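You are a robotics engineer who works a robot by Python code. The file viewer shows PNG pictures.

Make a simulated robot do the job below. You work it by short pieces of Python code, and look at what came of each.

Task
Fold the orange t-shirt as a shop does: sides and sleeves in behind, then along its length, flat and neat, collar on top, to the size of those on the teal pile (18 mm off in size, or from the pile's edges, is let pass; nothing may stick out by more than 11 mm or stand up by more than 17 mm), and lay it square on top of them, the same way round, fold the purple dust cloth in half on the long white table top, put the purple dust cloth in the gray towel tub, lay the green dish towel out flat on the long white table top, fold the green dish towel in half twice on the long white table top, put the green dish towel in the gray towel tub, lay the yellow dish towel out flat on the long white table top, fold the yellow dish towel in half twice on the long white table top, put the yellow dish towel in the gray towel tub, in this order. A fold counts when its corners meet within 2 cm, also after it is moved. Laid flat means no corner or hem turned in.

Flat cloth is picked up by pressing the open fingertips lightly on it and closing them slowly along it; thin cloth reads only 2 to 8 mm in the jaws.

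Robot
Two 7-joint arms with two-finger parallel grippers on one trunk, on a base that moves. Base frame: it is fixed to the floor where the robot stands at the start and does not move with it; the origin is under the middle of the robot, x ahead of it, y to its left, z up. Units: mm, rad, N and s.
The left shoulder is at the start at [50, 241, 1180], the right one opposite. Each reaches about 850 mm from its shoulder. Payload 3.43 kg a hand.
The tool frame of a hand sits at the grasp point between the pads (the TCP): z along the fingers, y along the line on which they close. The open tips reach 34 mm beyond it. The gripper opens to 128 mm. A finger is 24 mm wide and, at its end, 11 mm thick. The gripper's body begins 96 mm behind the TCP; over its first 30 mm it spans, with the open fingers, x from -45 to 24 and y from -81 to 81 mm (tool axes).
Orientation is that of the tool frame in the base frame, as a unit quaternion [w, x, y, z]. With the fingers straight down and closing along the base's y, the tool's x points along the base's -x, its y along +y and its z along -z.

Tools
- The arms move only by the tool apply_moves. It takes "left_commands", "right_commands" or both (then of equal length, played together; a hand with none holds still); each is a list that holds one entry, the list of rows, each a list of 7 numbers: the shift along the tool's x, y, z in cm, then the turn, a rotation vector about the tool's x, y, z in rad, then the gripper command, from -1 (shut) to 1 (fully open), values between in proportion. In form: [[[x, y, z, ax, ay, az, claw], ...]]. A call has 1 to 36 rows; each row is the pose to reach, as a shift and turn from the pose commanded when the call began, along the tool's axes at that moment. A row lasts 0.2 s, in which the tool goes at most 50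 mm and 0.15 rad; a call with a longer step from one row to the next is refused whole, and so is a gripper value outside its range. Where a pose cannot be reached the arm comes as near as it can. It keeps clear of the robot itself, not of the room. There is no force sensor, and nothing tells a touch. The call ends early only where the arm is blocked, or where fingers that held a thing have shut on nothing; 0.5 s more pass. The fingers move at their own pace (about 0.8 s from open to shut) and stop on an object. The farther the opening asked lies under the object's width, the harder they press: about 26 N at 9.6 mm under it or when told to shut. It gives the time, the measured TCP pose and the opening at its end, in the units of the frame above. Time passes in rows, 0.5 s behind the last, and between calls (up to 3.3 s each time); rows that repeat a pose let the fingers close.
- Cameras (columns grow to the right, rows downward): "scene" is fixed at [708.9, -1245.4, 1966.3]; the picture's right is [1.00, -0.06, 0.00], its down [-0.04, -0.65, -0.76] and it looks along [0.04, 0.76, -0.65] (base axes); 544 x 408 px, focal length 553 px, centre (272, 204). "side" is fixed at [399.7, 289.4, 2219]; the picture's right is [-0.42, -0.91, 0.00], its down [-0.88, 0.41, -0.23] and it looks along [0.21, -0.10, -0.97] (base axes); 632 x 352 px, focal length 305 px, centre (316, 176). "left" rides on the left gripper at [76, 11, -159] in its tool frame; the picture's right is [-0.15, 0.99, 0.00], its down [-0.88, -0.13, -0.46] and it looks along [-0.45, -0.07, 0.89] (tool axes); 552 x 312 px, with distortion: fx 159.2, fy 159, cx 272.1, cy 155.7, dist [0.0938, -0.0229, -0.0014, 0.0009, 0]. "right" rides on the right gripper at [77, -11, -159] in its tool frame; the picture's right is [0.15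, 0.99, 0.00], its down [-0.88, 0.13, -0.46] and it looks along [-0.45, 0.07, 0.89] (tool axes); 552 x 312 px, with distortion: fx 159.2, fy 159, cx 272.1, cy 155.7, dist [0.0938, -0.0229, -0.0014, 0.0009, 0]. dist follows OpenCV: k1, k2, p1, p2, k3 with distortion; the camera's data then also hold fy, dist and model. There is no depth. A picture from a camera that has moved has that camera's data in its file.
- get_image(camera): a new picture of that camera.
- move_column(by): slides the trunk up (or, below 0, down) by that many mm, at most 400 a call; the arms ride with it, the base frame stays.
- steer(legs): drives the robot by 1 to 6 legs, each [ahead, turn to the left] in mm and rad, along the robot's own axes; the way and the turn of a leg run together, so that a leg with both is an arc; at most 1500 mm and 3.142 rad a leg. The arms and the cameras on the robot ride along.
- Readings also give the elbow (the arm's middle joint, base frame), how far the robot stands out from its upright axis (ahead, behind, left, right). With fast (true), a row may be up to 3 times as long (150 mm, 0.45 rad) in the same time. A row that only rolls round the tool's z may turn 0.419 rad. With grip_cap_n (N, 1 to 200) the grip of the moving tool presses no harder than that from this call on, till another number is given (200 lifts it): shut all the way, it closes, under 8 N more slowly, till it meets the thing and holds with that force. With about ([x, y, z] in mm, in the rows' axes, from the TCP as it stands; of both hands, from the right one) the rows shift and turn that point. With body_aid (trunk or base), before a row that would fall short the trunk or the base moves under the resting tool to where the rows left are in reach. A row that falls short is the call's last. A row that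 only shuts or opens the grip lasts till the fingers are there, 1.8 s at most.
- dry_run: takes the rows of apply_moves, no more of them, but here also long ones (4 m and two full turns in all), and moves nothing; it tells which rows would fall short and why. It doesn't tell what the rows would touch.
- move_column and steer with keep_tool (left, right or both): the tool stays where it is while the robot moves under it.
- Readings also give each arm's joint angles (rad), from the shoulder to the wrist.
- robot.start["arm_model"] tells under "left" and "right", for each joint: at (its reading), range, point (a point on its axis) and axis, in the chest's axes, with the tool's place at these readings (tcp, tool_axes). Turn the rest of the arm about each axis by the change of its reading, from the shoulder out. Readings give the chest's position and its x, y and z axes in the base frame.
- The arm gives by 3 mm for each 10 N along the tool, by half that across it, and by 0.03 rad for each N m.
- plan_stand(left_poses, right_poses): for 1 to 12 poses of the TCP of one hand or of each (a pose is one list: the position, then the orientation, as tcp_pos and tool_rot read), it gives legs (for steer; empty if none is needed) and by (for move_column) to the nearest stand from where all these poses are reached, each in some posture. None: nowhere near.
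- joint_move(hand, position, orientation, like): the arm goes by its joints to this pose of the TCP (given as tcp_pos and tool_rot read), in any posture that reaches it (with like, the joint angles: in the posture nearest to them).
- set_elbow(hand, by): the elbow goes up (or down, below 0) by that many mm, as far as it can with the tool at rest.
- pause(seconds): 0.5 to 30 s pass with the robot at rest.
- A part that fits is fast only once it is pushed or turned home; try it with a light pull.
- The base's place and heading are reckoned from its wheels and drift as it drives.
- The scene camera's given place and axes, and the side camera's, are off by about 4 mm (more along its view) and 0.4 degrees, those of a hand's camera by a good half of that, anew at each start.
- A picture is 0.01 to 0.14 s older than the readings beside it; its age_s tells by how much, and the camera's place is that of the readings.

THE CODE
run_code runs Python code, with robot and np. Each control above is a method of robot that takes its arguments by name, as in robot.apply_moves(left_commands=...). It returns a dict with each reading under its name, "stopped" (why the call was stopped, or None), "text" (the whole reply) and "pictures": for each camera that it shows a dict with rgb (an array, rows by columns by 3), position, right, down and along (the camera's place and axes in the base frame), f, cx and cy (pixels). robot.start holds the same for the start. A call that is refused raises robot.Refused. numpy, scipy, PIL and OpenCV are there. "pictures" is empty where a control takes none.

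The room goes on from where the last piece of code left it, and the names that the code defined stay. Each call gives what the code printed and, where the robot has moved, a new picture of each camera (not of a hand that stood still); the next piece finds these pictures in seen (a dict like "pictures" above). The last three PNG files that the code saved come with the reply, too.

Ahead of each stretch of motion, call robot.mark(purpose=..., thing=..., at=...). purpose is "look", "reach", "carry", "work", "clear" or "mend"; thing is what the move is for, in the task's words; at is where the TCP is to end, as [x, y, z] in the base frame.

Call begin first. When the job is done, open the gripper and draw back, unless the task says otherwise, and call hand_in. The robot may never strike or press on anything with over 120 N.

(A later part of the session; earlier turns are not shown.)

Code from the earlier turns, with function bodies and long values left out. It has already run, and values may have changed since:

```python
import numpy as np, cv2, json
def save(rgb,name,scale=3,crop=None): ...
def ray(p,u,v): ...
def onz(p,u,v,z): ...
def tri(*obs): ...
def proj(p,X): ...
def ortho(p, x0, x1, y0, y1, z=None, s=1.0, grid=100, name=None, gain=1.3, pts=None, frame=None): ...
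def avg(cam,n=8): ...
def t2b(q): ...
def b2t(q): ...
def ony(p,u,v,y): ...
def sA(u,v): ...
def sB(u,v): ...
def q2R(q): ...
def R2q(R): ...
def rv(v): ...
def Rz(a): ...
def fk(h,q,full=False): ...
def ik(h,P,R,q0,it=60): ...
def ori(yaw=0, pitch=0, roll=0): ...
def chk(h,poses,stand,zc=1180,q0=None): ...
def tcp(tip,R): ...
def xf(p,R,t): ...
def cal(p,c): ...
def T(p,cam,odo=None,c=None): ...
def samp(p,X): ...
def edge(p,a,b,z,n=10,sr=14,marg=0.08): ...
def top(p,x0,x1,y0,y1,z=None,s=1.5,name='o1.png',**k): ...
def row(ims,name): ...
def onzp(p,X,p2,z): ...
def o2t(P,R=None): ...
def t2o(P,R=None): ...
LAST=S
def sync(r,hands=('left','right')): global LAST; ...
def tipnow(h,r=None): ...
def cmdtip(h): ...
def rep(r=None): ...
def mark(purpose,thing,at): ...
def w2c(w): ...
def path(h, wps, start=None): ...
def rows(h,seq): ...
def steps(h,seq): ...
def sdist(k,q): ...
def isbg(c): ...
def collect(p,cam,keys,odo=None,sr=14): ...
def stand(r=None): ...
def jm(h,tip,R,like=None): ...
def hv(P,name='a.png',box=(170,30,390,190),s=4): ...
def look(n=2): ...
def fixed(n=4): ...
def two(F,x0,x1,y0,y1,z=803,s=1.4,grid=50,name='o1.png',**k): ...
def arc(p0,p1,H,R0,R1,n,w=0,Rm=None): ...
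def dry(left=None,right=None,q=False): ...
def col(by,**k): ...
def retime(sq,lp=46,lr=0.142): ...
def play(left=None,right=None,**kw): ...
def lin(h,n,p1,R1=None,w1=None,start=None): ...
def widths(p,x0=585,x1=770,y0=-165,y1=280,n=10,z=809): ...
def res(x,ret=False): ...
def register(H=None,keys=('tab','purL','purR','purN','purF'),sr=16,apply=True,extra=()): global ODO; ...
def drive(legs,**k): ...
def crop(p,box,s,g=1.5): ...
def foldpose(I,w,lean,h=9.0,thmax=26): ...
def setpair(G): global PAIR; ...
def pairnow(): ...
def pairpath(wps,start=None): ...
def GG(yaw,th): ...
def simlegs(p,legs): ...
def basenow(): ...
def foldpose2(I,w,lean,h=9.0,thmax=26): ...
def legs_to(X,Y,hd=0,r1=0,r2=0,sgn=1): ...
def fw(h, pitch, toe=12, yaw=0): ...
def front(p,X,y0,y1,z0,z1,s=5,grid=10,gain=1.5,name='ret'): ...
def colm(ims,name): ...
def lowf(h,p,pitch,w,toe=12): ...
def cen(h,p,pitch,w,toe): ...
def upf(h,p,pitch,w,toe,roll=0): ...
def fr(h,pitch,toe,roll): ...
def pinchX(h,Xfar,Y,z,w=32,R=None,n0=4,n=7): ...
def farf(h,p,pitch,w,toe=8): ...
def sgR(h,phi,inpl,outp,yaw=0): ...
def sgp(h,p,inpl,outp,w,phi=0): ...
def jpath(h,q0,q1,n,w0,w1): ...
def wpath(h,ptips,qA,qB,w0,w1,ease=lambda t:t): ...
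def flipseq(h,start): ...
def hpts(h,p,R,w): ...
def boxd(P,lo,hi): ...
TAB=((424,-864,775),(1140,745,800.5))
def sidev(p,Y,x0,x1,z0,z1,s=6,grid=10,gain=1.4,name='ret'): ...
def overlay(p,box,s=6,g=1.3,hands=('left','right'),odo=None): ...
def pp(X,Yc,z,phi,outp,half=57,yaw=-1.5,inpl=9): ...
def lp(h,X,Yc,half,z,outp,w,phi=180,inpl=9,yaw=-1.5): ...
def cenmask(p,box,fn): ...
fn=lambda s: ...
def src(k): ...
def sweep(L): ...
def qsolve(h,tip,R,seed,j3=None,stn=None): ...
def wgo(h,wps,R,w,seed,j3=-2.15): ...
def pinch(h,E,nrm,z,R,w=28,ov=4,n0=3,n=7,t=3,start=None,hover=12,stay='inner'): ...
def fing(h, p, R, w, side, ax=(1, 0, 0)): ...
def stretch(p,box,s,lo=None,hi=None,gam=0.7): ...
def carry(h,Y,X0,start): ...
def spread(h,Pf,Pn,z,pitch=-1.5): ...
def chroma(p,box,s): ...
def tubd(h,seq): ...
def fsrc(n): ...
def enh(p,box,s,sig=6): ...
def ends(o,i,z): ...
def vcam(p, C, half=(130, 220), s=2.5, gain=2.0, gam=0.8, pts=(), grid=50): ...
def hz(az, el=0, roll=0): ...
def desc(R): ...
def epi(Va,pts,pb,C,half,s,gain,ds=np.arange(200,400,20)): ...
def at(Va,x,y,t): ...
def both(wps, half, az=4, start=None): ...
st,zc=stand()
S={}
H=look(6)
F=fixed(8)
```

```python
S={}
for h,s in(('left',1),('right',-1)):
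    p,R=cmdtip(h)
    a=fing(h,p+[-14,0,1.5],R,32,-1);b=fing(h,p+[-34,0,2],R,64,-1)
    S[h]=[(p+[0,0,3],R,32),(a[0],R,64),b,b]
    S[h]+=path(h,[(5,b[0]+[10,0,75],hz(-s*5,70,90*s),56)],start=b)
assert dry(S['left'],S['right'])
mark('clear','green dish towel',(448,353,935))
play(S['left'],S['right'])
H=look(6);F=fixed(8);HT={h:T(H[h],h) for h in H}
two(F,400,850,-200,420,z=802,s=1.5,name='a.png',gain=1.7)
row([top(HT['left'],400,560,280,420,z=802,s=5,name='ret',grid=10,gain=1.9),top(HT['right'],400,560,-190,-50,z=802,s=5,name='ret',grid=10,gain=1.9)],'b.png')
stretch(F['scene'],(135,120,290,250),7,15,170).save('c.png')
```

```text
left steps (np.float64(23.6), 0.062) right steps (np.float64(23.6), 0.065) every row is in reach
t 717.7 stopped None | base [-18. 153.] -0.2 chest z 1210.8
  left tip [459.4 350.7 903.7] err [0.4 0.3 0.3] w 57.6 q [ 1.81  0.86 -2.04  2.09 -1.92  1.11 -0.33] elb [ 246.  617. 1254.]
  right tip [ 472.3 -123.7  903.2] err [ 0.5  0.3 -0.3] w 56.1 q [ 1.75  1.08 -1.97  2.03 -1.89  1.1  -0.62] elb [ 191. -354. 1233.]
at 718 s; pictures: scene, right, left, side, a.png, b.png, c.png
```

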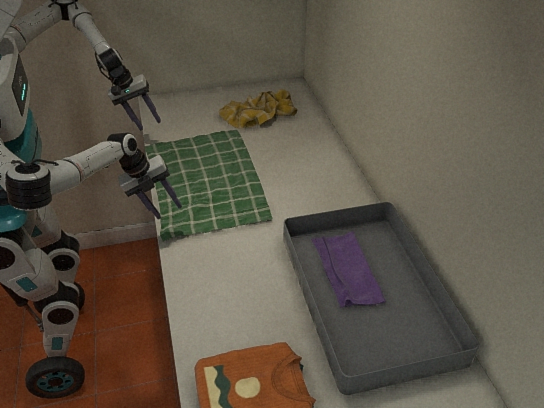

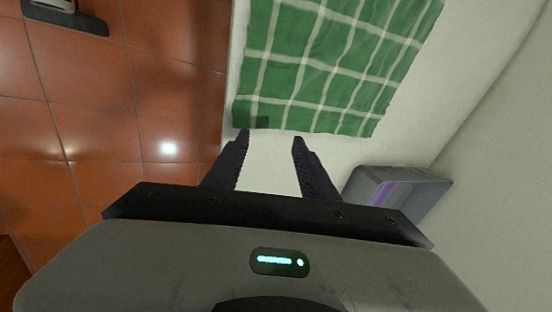

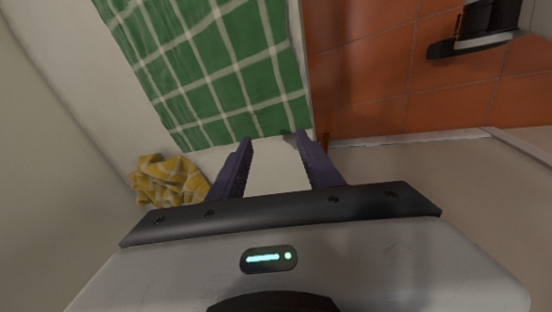

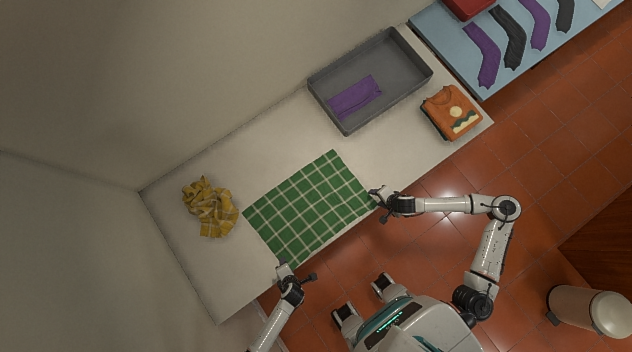

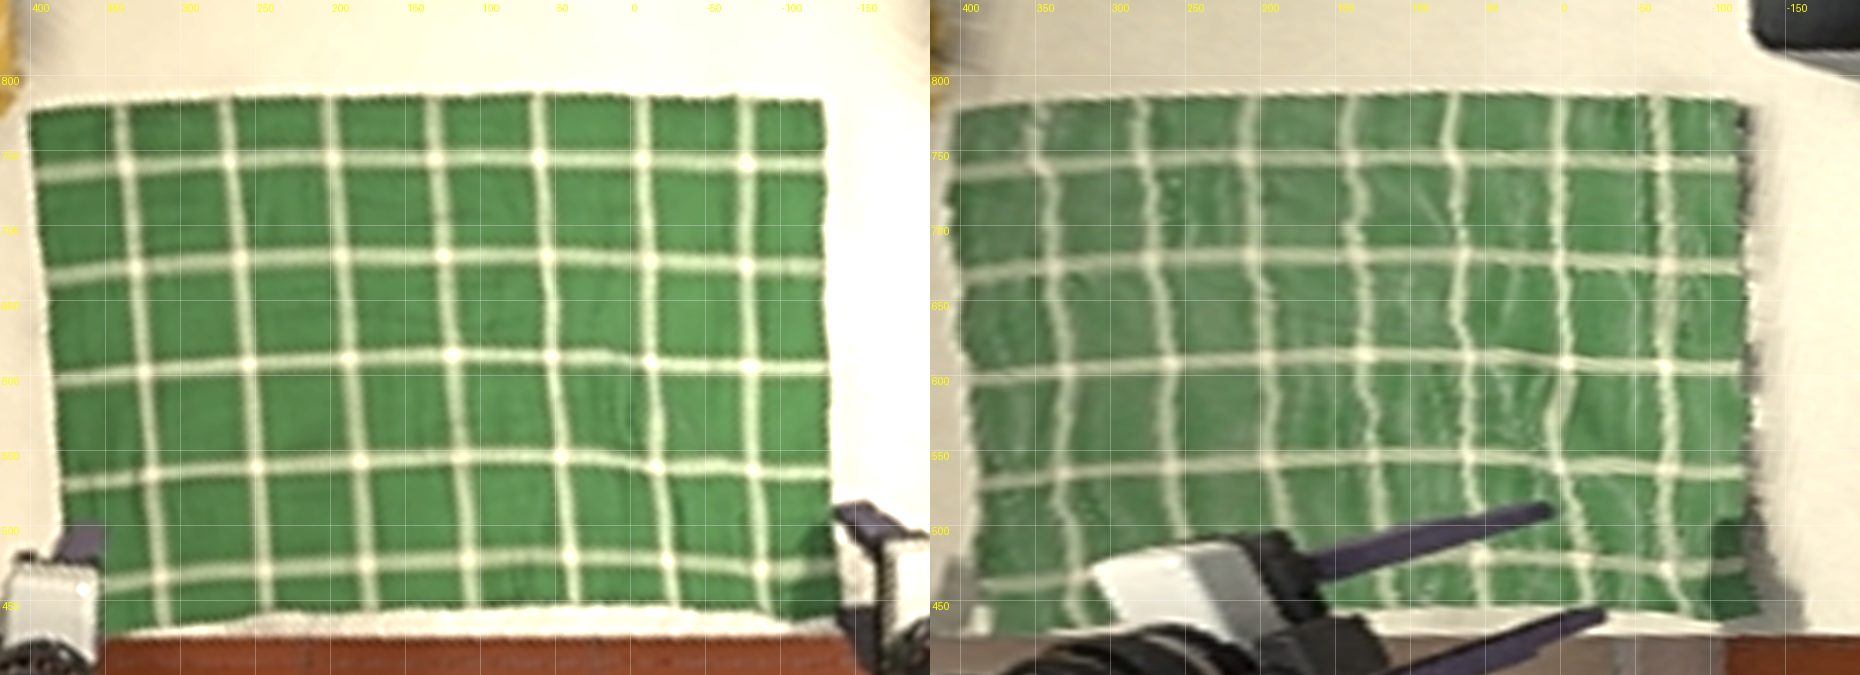

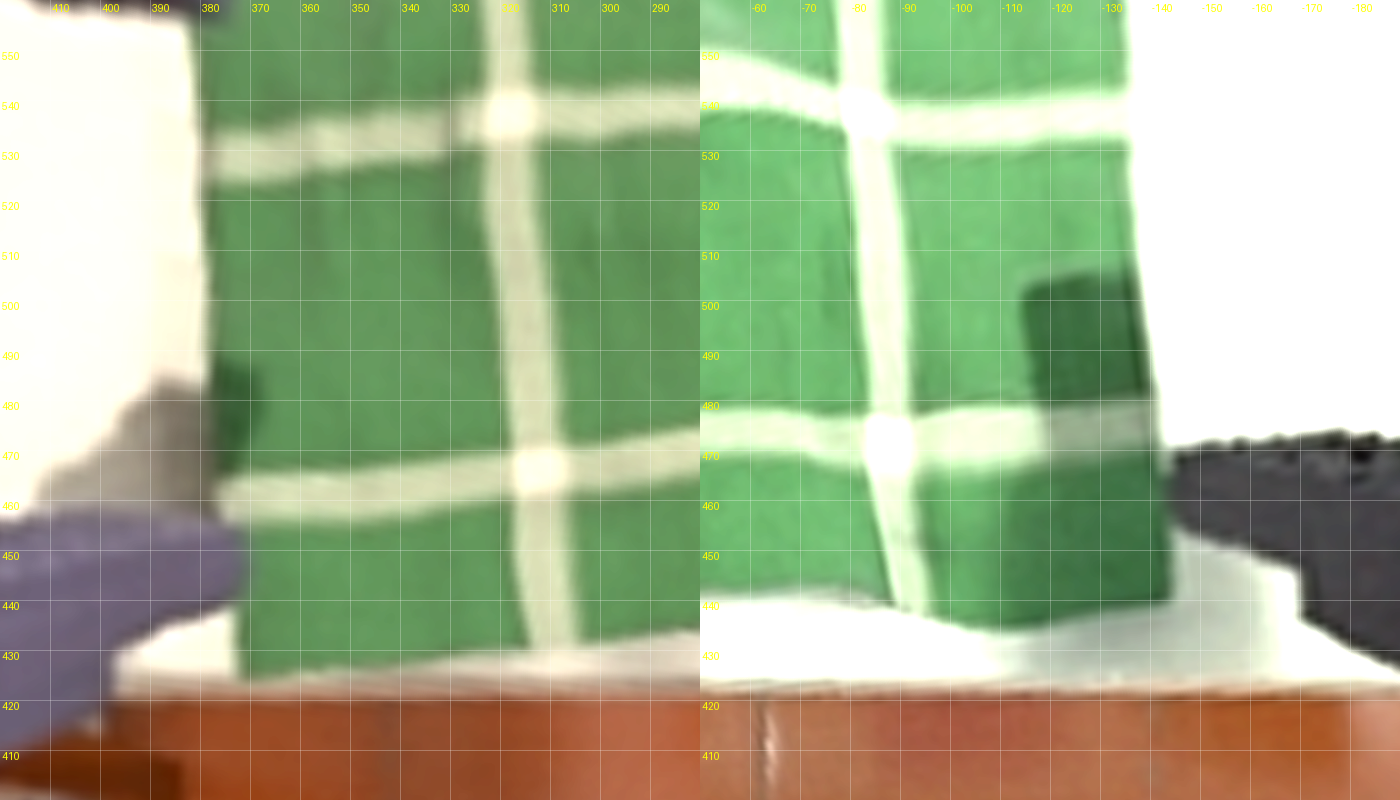

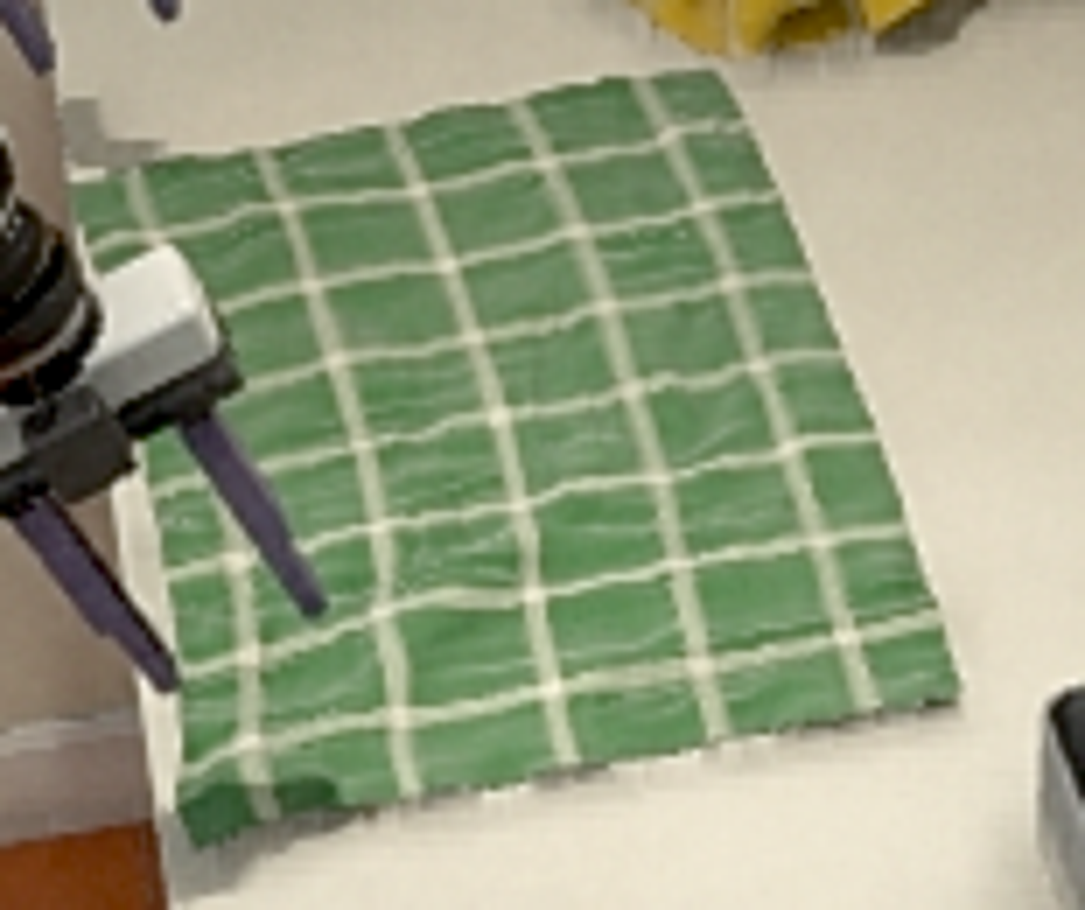

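```python
SG={'left':1,'right':-1}
def ho(h,el,toe=0,yaw=0): return hz(-SG[h]*toe+yaw,el,-90*SG[h])     # jaws close upright, camera outward
def upv(R): return R[:,1]*np.sign(R[2,1])
def UF(p,R,w): return (np.array(p,float)-upv(R)*w/2,R,w)   # upper pad tip at p
def LF(p,R,w): return (np.array(p,float)+upv(R)*w/2,R,w)   # lower pad tip at p
st,zc=stand()
for h,Y,hem in(('left',353,426),('right',-122,436)):
    for el,toe in((30,12),(24,15)):
        R=ho(h,el,toe)
        for nm,x in(('press',UF((hem+26,Y,801),R,84)),('drag',UF((428,Y,801),R,84)),('grip',LF((422,Y,812),R,0))):
            print(h,el,nm,[qsolve(h,x[0],R,[1.,1.,j3,2.,0.,-.8,0.],j3)[0].round(2).tolist() for j3 in(-1.8,-0.8)])
```

```text
left 30 press [[0.69, 1.02, -1.8, 2.04, -0.68, -0.99, 0.34], [-0.12, 0.88, -0.8, 2.04, -0.61, -0.68, -0.2]]
left 30 drag [[0.63, 1.04, -1.8, 2.08, -0.74, -1.03, 0.35], [-0.2, 0.9, -0.8, 2.08, -0.69, -0.7, -0.14]]
left 30 grip [[0.75, 1.09, -1.8, 2.21, -0.59, -1.05, 0.24], [-0.11, 0.96, -0.8, 2.21, -0.5, -0.8, -0.26]]
left 24 press [[0.64, 1.01, -1.8, 1.94, -0.91, -0.96, 0.49], [-0.15, 0.88, -0.8, 1.94, -0.92, -0.56, 0.06]]
left 24 drag [[0.58, 1.03, -1.8, 1.98, -0.96, -1.0, 0.49], [-0.22, 0.9, -0.8, 1.98, -1.0, -0.59, 0.12]]
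left 24 grip [[0.68, 1.11, -1.8, 2.15, -0.83, -1.0, 0.37], [-0.17, 0.98, -0.8, 2.15, -0.78, -0.67, -0.04]]
right 30 press [[0.72, 1.19, -1.8, 1.97, -0.8, -0.79, 0.51], [-0.1, 1.09, -0.8, 1.97, -0.69, -0.54, 0.08]]
right 30 drag [[0.64, 1.23, -1.8, 2.03, -0.88, -0.85, 0.53], [-0.2, 1.14, -0.8, 2.03, -0.83, -0.59, 0.2]]
right 30 grip [[0.76, 1.31, -1.8, 2.17, -0.72, -0.82, 0.4], [-0.13, 1.23, -0.8, 2.17, -0.62, -0.65, 0.08]]
right 24 press [[0.67, 1.17, -1.8, 1.87, -1.08, -0.8, 0.72], [-0.13, 1.06, -0.8, 1.87, -1.11, -0.47, 0.43]]
right 24 drag [[0.59, 1.2, -1.8, 1.93, -1.13, -0.86, 0.72], [-0.23, 1.11, -0.8, 1.93, -1.21, -0.54, 0.51]]
right 24 grip [[0.69, 1.3, -1.8, 2.09, -1.0, -0.82, 0.6], [-0.18, 1.22, -0.8, 2.09, -0.98, -0.59, 0.37]]
at 718 s; pictures: none, as the robot has not moved
```

```python
RE={'left':ho('left',30,10),'right':ho('right',30,10)}
S={}
for h,Y,hem in(('left',354,426),('right',-123,436)):
    hov=UF((hem+26,Y,872),RE[h],84)
    S[h]=wgo(h,[(9,(450,Y,900)),(9,hov[0])],RE[h],84,[0.7,1.05,-1.7,2.,-.7,-.95,.3],j3=-1.7)
    print(h,[round(boxd(hpts(h,*x),*TAB)) for x in S[h]])
    print([desc(x[1]).round().tolist() for x in S[h][1::3]])
    _=chk(h,[(tcp(*x[:2]),x[1]) for x in S[h][2::3]],st,zc,LAST[h+'_joint angles'])
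dry(S['left'],S['right'])
```

```text
left target q [ 0.73  1.12 -1.7   2.27 -0.5  -1.07  0.16] 0.0
left [89, 89, 89, 91, 94, 87, 80, 73, 66, 58, 48, 37, 25, 15, 8, 9, 9, 11]
[[-33.0, 68.0, 50.0], [-54.0, 52.0, 1.0], [-50.0, 34.0, -30.0], [-38.0, 24.0, -56.0], [-24.0, 25.0, -77.0], [-13.0, 29.0, -88.0]]
left [447. 361. 934.] err 0.0 0.0 q [ 1.72  1.09 -1.98  2.06 -1.75  0.86 -0.27] elb [ 193.  660. 1227.]
left [440. 372. 926.] err 0.0 0.0 q [ 1.55  1.32 -1.96  2.05 -1.5   0.46 -0.18] elb [ 130.  689. 1201.]
left [430. 375. 917.] err 0.1 0.0 q [ 1.25  1.42 -1.88  2.1  -1.27  0.02 -0.02] elb [  94.  697. 1184.]
left [417. 373. 896.] err 0.0 0.0 q [ 1.23  1.35 -2.1   2.19 -0.97 -0.47  0.1 ] elb [ 109.  693. 1173.]
left [407. 367. 867.] err 0.0 0.0 q [ 1.1   1.2  -2.11  2.25 -0.7  -0.89  0.23] elb [ 144.  676. 1144.]
left [402. 363. 853.] err 0.0 0.0 q [ 1.04  1.07 -2.06  2.27 -0.5  -1.15  0.32] elb [ 170.  657. 1120.]
right target q [ 0.76  1.33 -1.7   2.21 -0.57 -0.81  0.3 ] 0.0
right [88, 87, 87, 87, 90, 93, 86, 79, 72, 63, 52, 40, 27, 15, 7, 1, 2, 1]
[[26.0, 67.0, -57.0], [44.0, 53.0, -12.0], [43.0, 38.0, 21.0], [34.0, 29.0, 49.0], [22.0, 28.0, 72.0], [12.0, 30.0, 87.0]]
right [ 455. -132.  933.] err 0.0 0.0 q [ 1.68  1.26 -1.93  2.02 -1.73  0.87 -0.51] elb [ 142. -378. 1216.]
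right [ 441. -139.  927.] err 0.0 0.0 q [ 1.56  1.45 -1.93  2.03 -1.5   0.53 -0.35] elb [  85. -394. 1203.]
right [ 429. -141.  919.] err 0.1 0.0 q [ 1.43  1.55 -2.    2.08 -1.23  0.14 -0.16] elb [  52. -398. 1199.]
right [ 420. -139.  898.] err 0.0 0.0 q [ 1.33  1.52 -2.11  2.14 -0.99 -0.26  0.06] elb [  58. -397. 1193.]
right [ 414. -135.  868.] err 0.0 0.0 q [ 1.23  1.4  -2.16  2.18 -0.77 -0.63  0.28] elb [  92. -391. 1177.]
right [ 412. -132.  853.] err 0.0 0.0 q [ 1.17  1.29 -2.15  2.21 -0.61 -0.87  0.42] elb [ 120. -382. 1160.]
left steps (np.float64(10.9), 0.224) right steps (np.float64(10.7), 0.215) every row is in reach
at 718 s; pictures: scene, side
```

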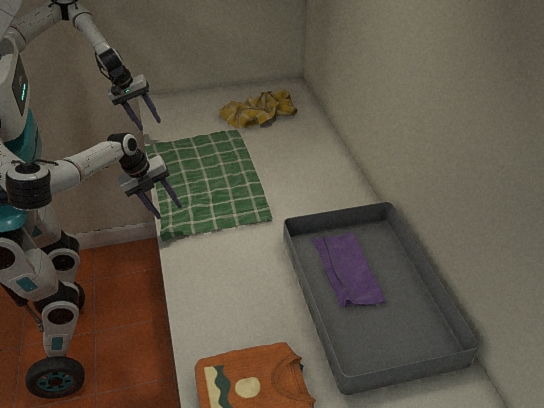

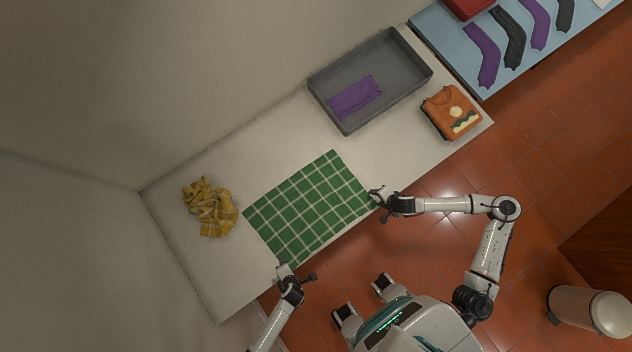

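```python
S={}
for h,Y,hem,Ym in(('left',354,426,275),('right',-123,436,-123)):
    hov=UF((hem+24,Y,885),RE[h],90)
    S[h]=wgo(h,[(8,(462,Ym,905)),(10,hov[0])],RE[h],90,[0.7,1.05,-1.7,2.,-.7,-.95,.3],j3=-1.7)
    print(h,[round(boxd(hpts(h,*x),*TAB)) for x in S[h]])
qs=chk('left',[(tcp(*x[:2]),x[1]) for x in S['left'][2::3]],st,zc,LAST['left_joint angles'])
assert max(q[1] for q in qs)<1.25
assert dry(S['left'],S['right'])
mark('reach','green dish towel near corners',(400,354,818))
play(S['left'],S['right'])
H=look(8);HT={h:T(H[h],h) for h in H}
row([top(HT['left'],400,520,280,420,z=801.5,s=5,name='ret',grid=10,gain=1.9),top(HT['right'],400,520,-190,-50,z=801.5,s=5,name='ret',grid=10,gain=1.6)],'b.png')
```

```text
left target q [ 0.74  1.14 -1.7   2.31 -0.48 -1.08  0.15] 0.0
left [89, 89, 90, 92, 96, 91, 84, 76, 68, 58, 47, 36, 26, 17, 12, 12, 16, 18]
right target q [ 0.77  1.36 -1.7   2.25 -0.55 -0.81  0.28] 0.0
right [88, 87, 87, 89, 91, 96, 90, 83, 75, 64, 52, 40, 29, 18, 12, 7, 9, 9]
left [450. 337. 935.] err 0.0 0.0 q [ 1.72  1.02 -1.97  2.05 -1.75  0.86 -0.27] elb [ 212.  647. 1230.]
left [450. 308. 929.] err 0.0 0.0 q [ 1.52  1.13 -1.91  2.01 -1.5   0.47 -0.19] elb [ 182.  666. 1197.]
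left [444. 302. 919.] err 0.1 0.0 q [ 1.26  1.22 -1.88  2.05 -1.3   0.01  0.01] elb [ 152.  678. 1167.]
left [425. 324. 897.] err 0.0 0.0 q [ 1.26  1.21 -2.14  2.16 -0.98 -0.52  0.15] elb [ 150.  678. 1162.]
left [407. 351. 873.] err 0.0 0.0 q [ 1.14  1.16 -2.14  2.26 -0.69 -0.91  0.24] elb [ 155.  672. 1143.]
left [399. 363. 863.] err 0.0 0.0 q [ 1.08  1.09 -2.09  2.31 -0.49 -1.16  0.31] elb [ 170.  660. 1127.]
left steps (np.float64(14.3), 0.229) right steps (np.float64(10.0), 0.215) every row is in reach
t 723.0 stopped None | base [-18. 153.] -0.2 chest z 1213.7
  left tip [428.3 358.4 845.1] err [ 0.4  0.5 -0.9] w 90.3 q [ 0.89  1.12 -1.87  2.3  -0.48 -1.11  0.22] elb [ 148.  665. 1112.]
  right tip [ 438.3 -127.3  845.2] err [ 0.5 -0.4 -0.8] w 88.6 q [ 0.84  1.35 -1.78  2.23 -0.57 -0.82  0.3 ] elb [  94. -386. 1152.]
at 723 s; pictures: scene, right, left, side, b.png
```

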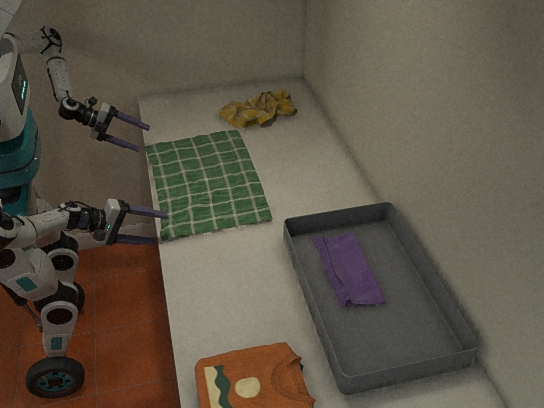

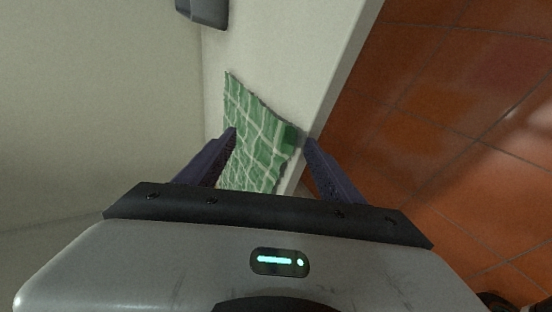

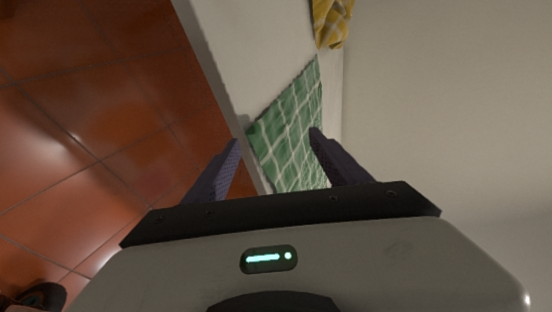

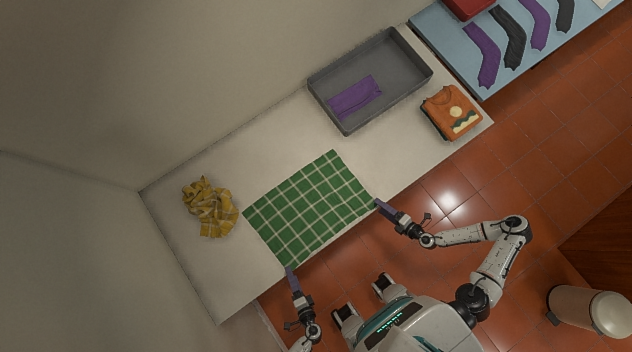

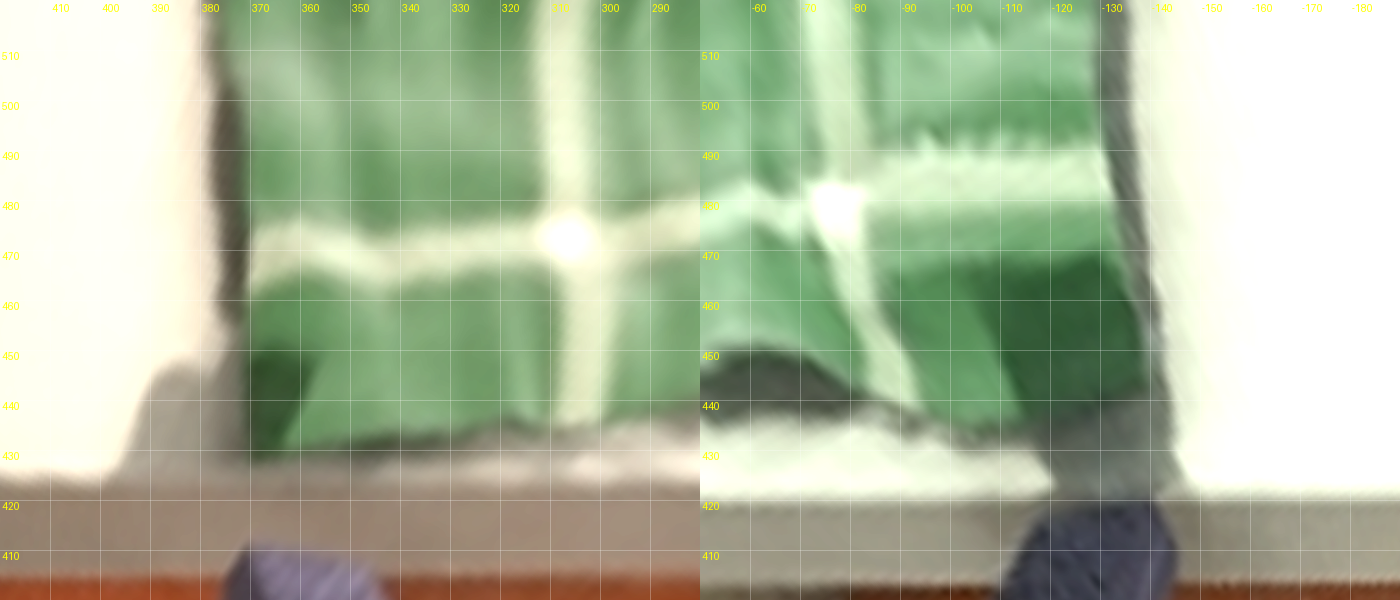

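```python
S={}
for h,Y,X0 in(('left',353,451),('right',-122,461)):
    R=RE[h]
    S[h]=path(h,[(4,*UF((X0,Y,812),R,90)),(2,*UF((X0,Y,800.6),R,90))])
    S[h]+=lin(h,5,*UF((426.5,Y,800.6),R,90),start=S[h][-1]);S[h]+=[S[h][-1]]
    S[h]+=path(h,[(2,*UF((428,Y,818),R,80)),(4,*LF((416,Y,792),R,50))],start=S[h][-1])
    print(h,[round(boxd(hpts(h,*x),*TAB),1) for x in S[h]])
assert dry(S['left'],S['right'])
mark('work','green dish towel near corners',(400,353,820))
play(S['left'],S['right'])
H=look(8);HT={h:T(H[h],h) for h in H};F=fixed(6)
row([stretch(H[h],(200,70,350,190),5.5,3,140) for h in H],'a.png')
row([top(F['side'],380,520,280,420,z=801.5,s=4,name='ret',grid=10,gain=1.7),top(F['side'],380,520,-190,-50,z=801.5,s=4,name='ret',grid=10,gain=1.6),stretch(F['scene'],(140,205,190,255),11,10,150)],'b.png')
```

```text
left [np.float64(16.1), np.float64(15.7), np.float64(27.5), np.float64(11.5), np.float64(3.7), np.float64(0.1), np.float64(0.1), np.float64(0.1), np.float64(0.1), np.float64(0.1), np.float64(0.1), np.float64(0.1), np.float64(6.5), np.float64(17.5), np.float64(24.1), np.float64(18.3), np.float64(10.4), np.float64(5.9)]
right [np.float64(6.1), np.float64(5.7), np.float64(25.5), np.float64(11.5), np.float64(3.7), np.float64(0.1), np.float64(0.1), np.float64(0.1), np.float64(0.1), np.float64(0.1), np.float64(0.1), np.float64(0.1), np.float64(6.5), np.float64(17.5), np.float64(24.1), np.float64(18.3), np.float64(10.4), np.float64(5.9)]
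left steps (np.float64(24.6), 0.0) right steps (np.float64(24.6), 0.0) every row is in reach
t 727.1 stopped None | base [-18. 153.] -0.2 chest z 1212.3
  left tip [429.3 351.3 813.5] err [ 1.   0.5 -0.1] w 49.6 q [ 0.84  1.04 -1.89  2.2  -0.55 -1.12  0.28] elb [ 157.  652. 1093.]
  right tip [ 429.2 -119.9  813.2] err [ 0.9 -0.1 -0.4] w 50.2 q [ 0.73  1.28 -1.75  2.17 -0.67 -0.86  0.37] elb [ 100. -380. 1129.]
at 727 s; pictures: scene, right, left, side, a.png, b.png
```

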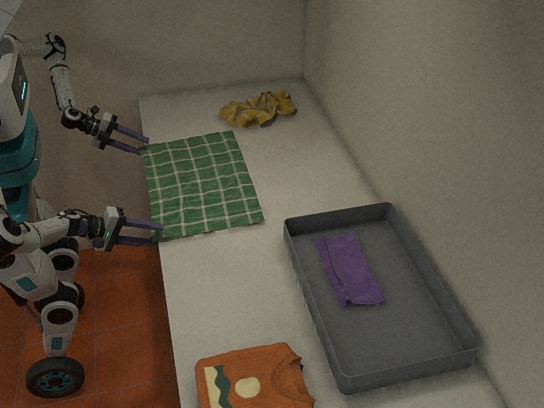

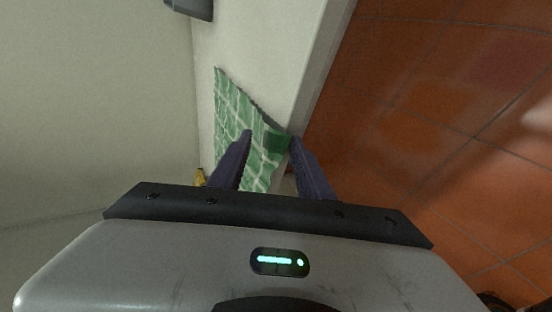

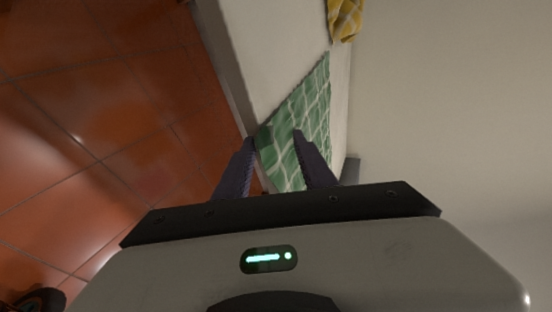

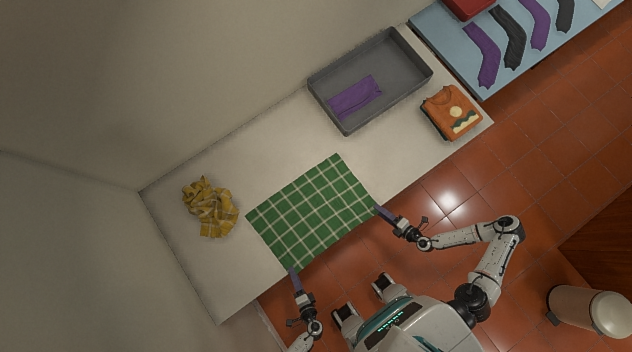

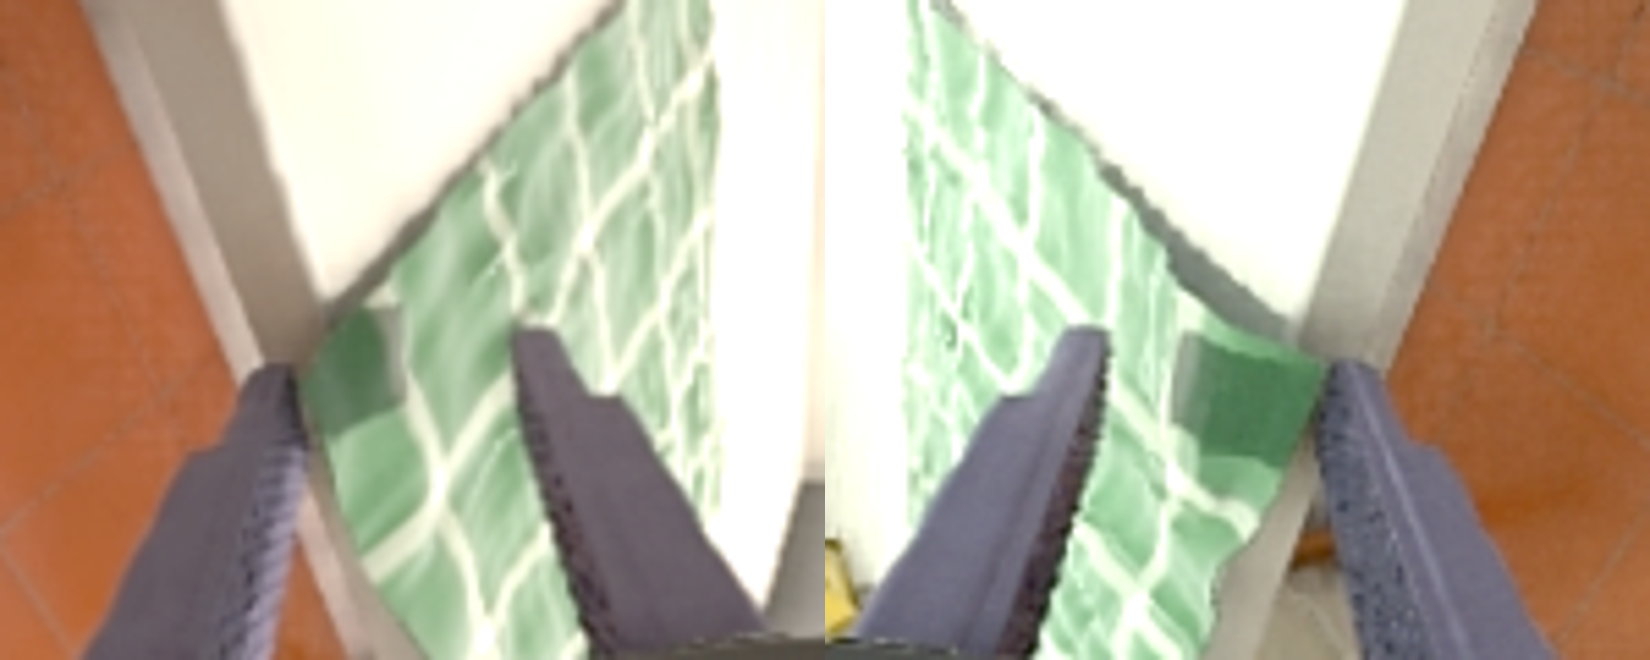

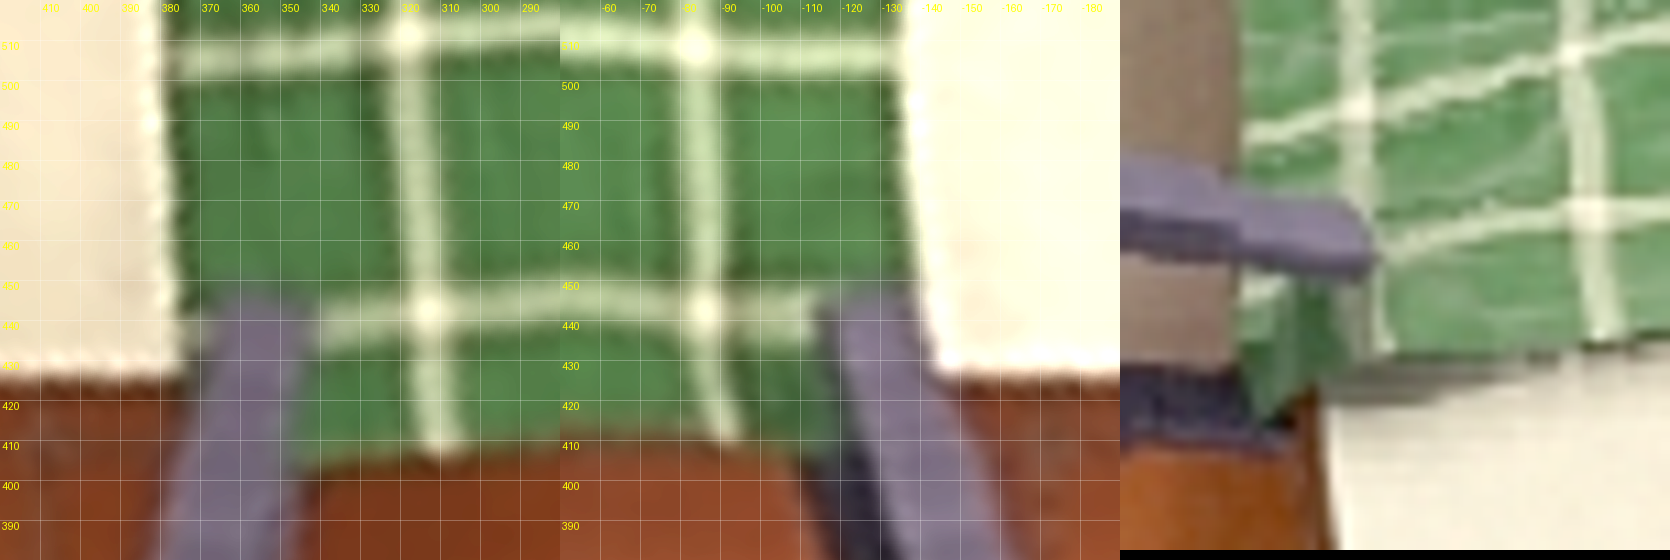

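```python
row([sidev(HT['left'],372,380,480,770,850,s=8,gain=1.9),sidev(HT['right'],-140,380,480,770,850,s=8,gain=1.6)],'a.png')
row([sidev(F['scene'],-140,380,480,770,850,s=8,gain=2.2)],'b.png')
```

```text
at 727 s; pictures: a.png, b.png
```

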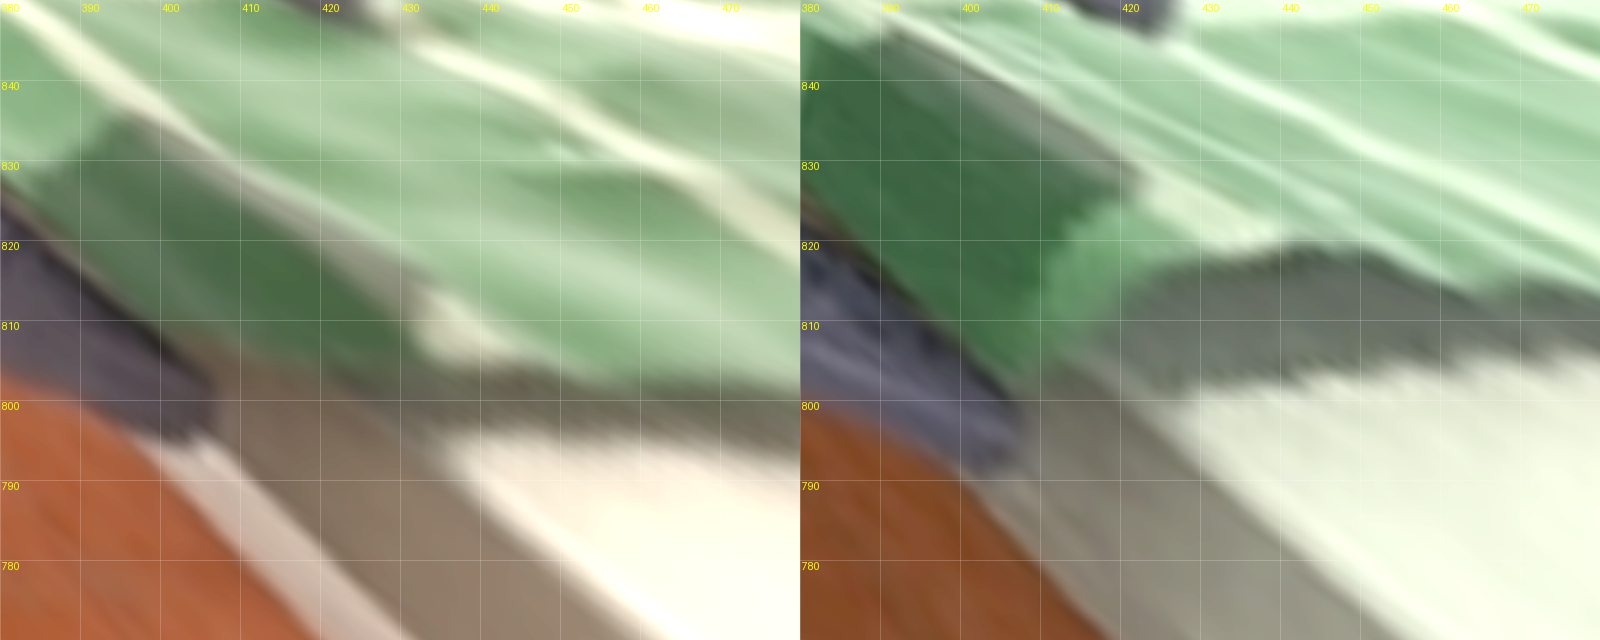

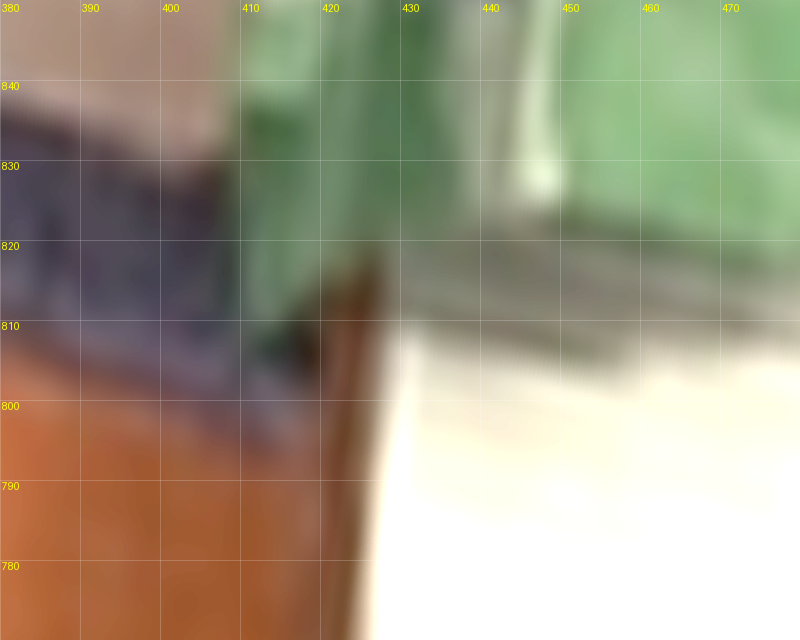

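```python
S={}
for h,Y,X1 in(('left',355,426),('right',-122,430)):
    R=ho(h,22,10)
    S[h]=path(h,[(3,*LF((419.5,Y,809),ho(h,26,10),40)),(3,*LF((X1,Y,814),R,26))])
    print(h,[round(float(boxd(hpts(h,*x),*TAB)),1) for x in S[h]])
assert dry(S['left'],S['right'])
play(S['left'],S['right'])
H=look(8);HT={h:T(H[h],h) for h in H};F=fixed(8)
row([stretch(H[h],(225,95,325,175),8,3,140) for h in H],'a.png')
row([top(F['side'],380,520,280,420,z=815,s=4,name='ret',grid=10,gain=1.7),top(F['side'],380,520,-190,-50,z=815,s=4,name='ret',grid=10,gain=1.6),sidev(F['scene'],-136,385,465,785,855,s=8,gain=2.2)],'b.png')
```

```text
left [4.9, 5.3, 7.2, 4.7, 2.4, 3.3]
right [4.9, 5.3, 7.2, 3.7, 1.5, 3.3]
left steps (np.float64(5.7), 0.028) right steps (np.float64(5.6), 0.028) every row is in reach
t 728.7 stopped None | base [-18. 153.] -0.2 chest z 1213.1
  left tip [431.1 354.9 825.6] err [ 0.3  0.7 -0.5] w 25.6 q [ 0.77  1.04 -1.89  2.15 -0.79 -1.16  0.39] elb [ 148.  652. 1084.]
  right tip [ 435.2 -121.4  825.1] err [ 0.4 -0.2 -0.9] w 26.2 q [ 0.69  1.25 -1.78  2.11 -0.92 -0.93  0.54] elb [ 100. -377. 1121.]
at 729 s; pictures: scene, right, left, side, a.png, b.png
```

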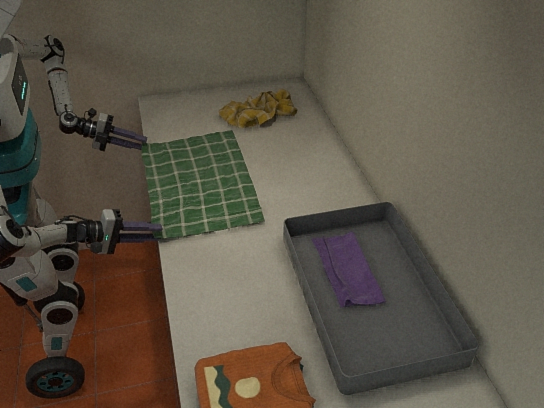

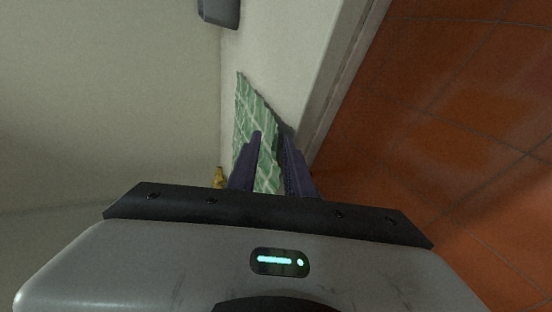

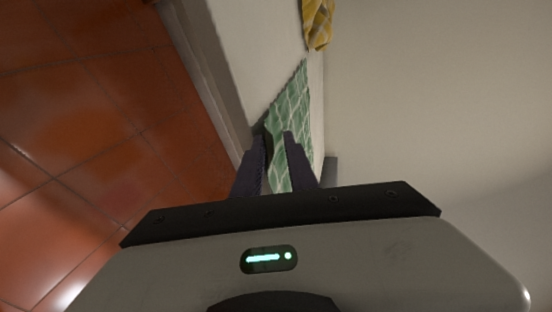

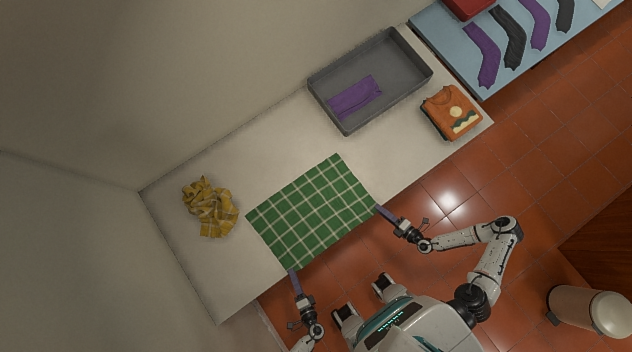

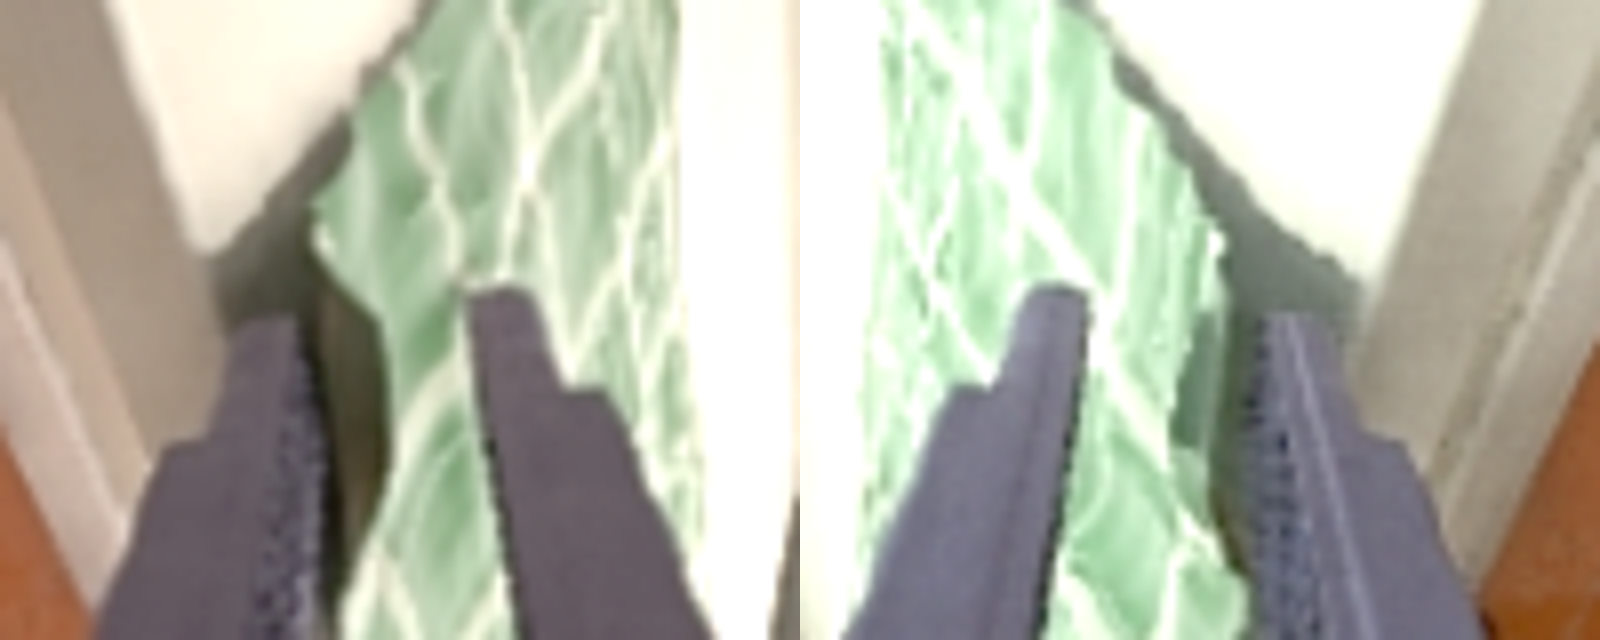

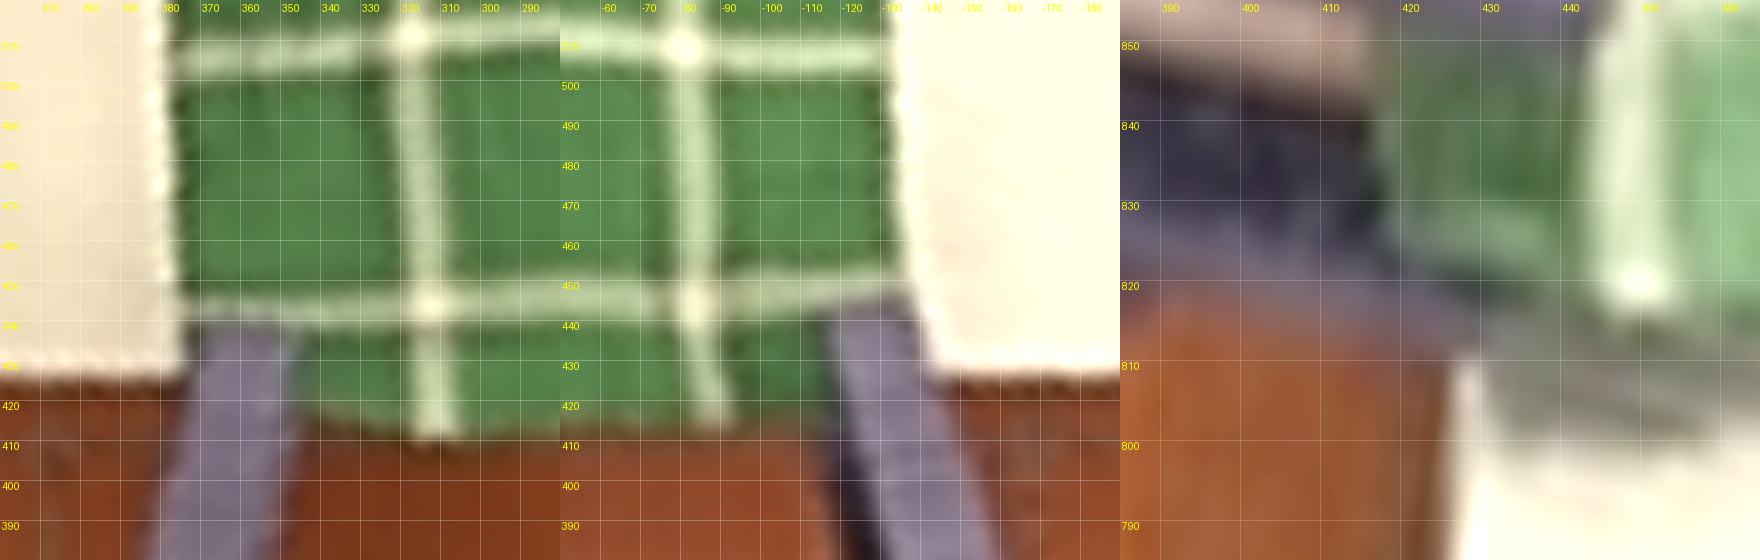

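```python
S={}
for h,Y,X1 in(('left',356,428),('right',-122,432)):
    R=ho(h,22,10);p,_=cmdtip(h)
    a=LF((X1,Y,814.5),R,14);b=LF((X1,Y,815),R,2)
    S[h]=[(p,R,14),(a[0],R,0),(b[0],R,0),(b[0],R,0),(b[0],R,0)]
play(S['left'],S['right'])
H=look(8);HT={h:T(H[h],h) for h in H};F=fixed(8)
row([stretch(H[h],(225,95,325,175),8,3,140) for h in H],'a.png')
row([top(F['side'],380,520,280,420,z=815,s=4,name='ret',grid=10,gain=1.7),top(F['side'],380,520,-190,-50,z=815,s=4,name='ret',grid=10,gain=1.6),sidev(F['scene'],-136,385,465,785,855,s=8,gain=2.2)],'b.png')
```

```text
t 730.4 stopped None | base [-18. 153.] -0.2 chest z 1213.1
  left tip [428.7 356.1 815.6] err [ 0.3  0.2 -0.4] w 1.9 q [ 0.75  1.03 -1.9   2.13 -0.81 -1.16  0.42] elb [ 148.  650. 1080.]
  right tip [ 432.9 -121.7  814.9] err [ 0.6  0.2 -1. ] w 1.9 q [ 0.67  1.23 -1.78  2.08 -0.94 -0.94  0.56] elb [ 103. -374. 1116.]
at 730 s; pictures: scene, right, left, side, a.png, b.png
```

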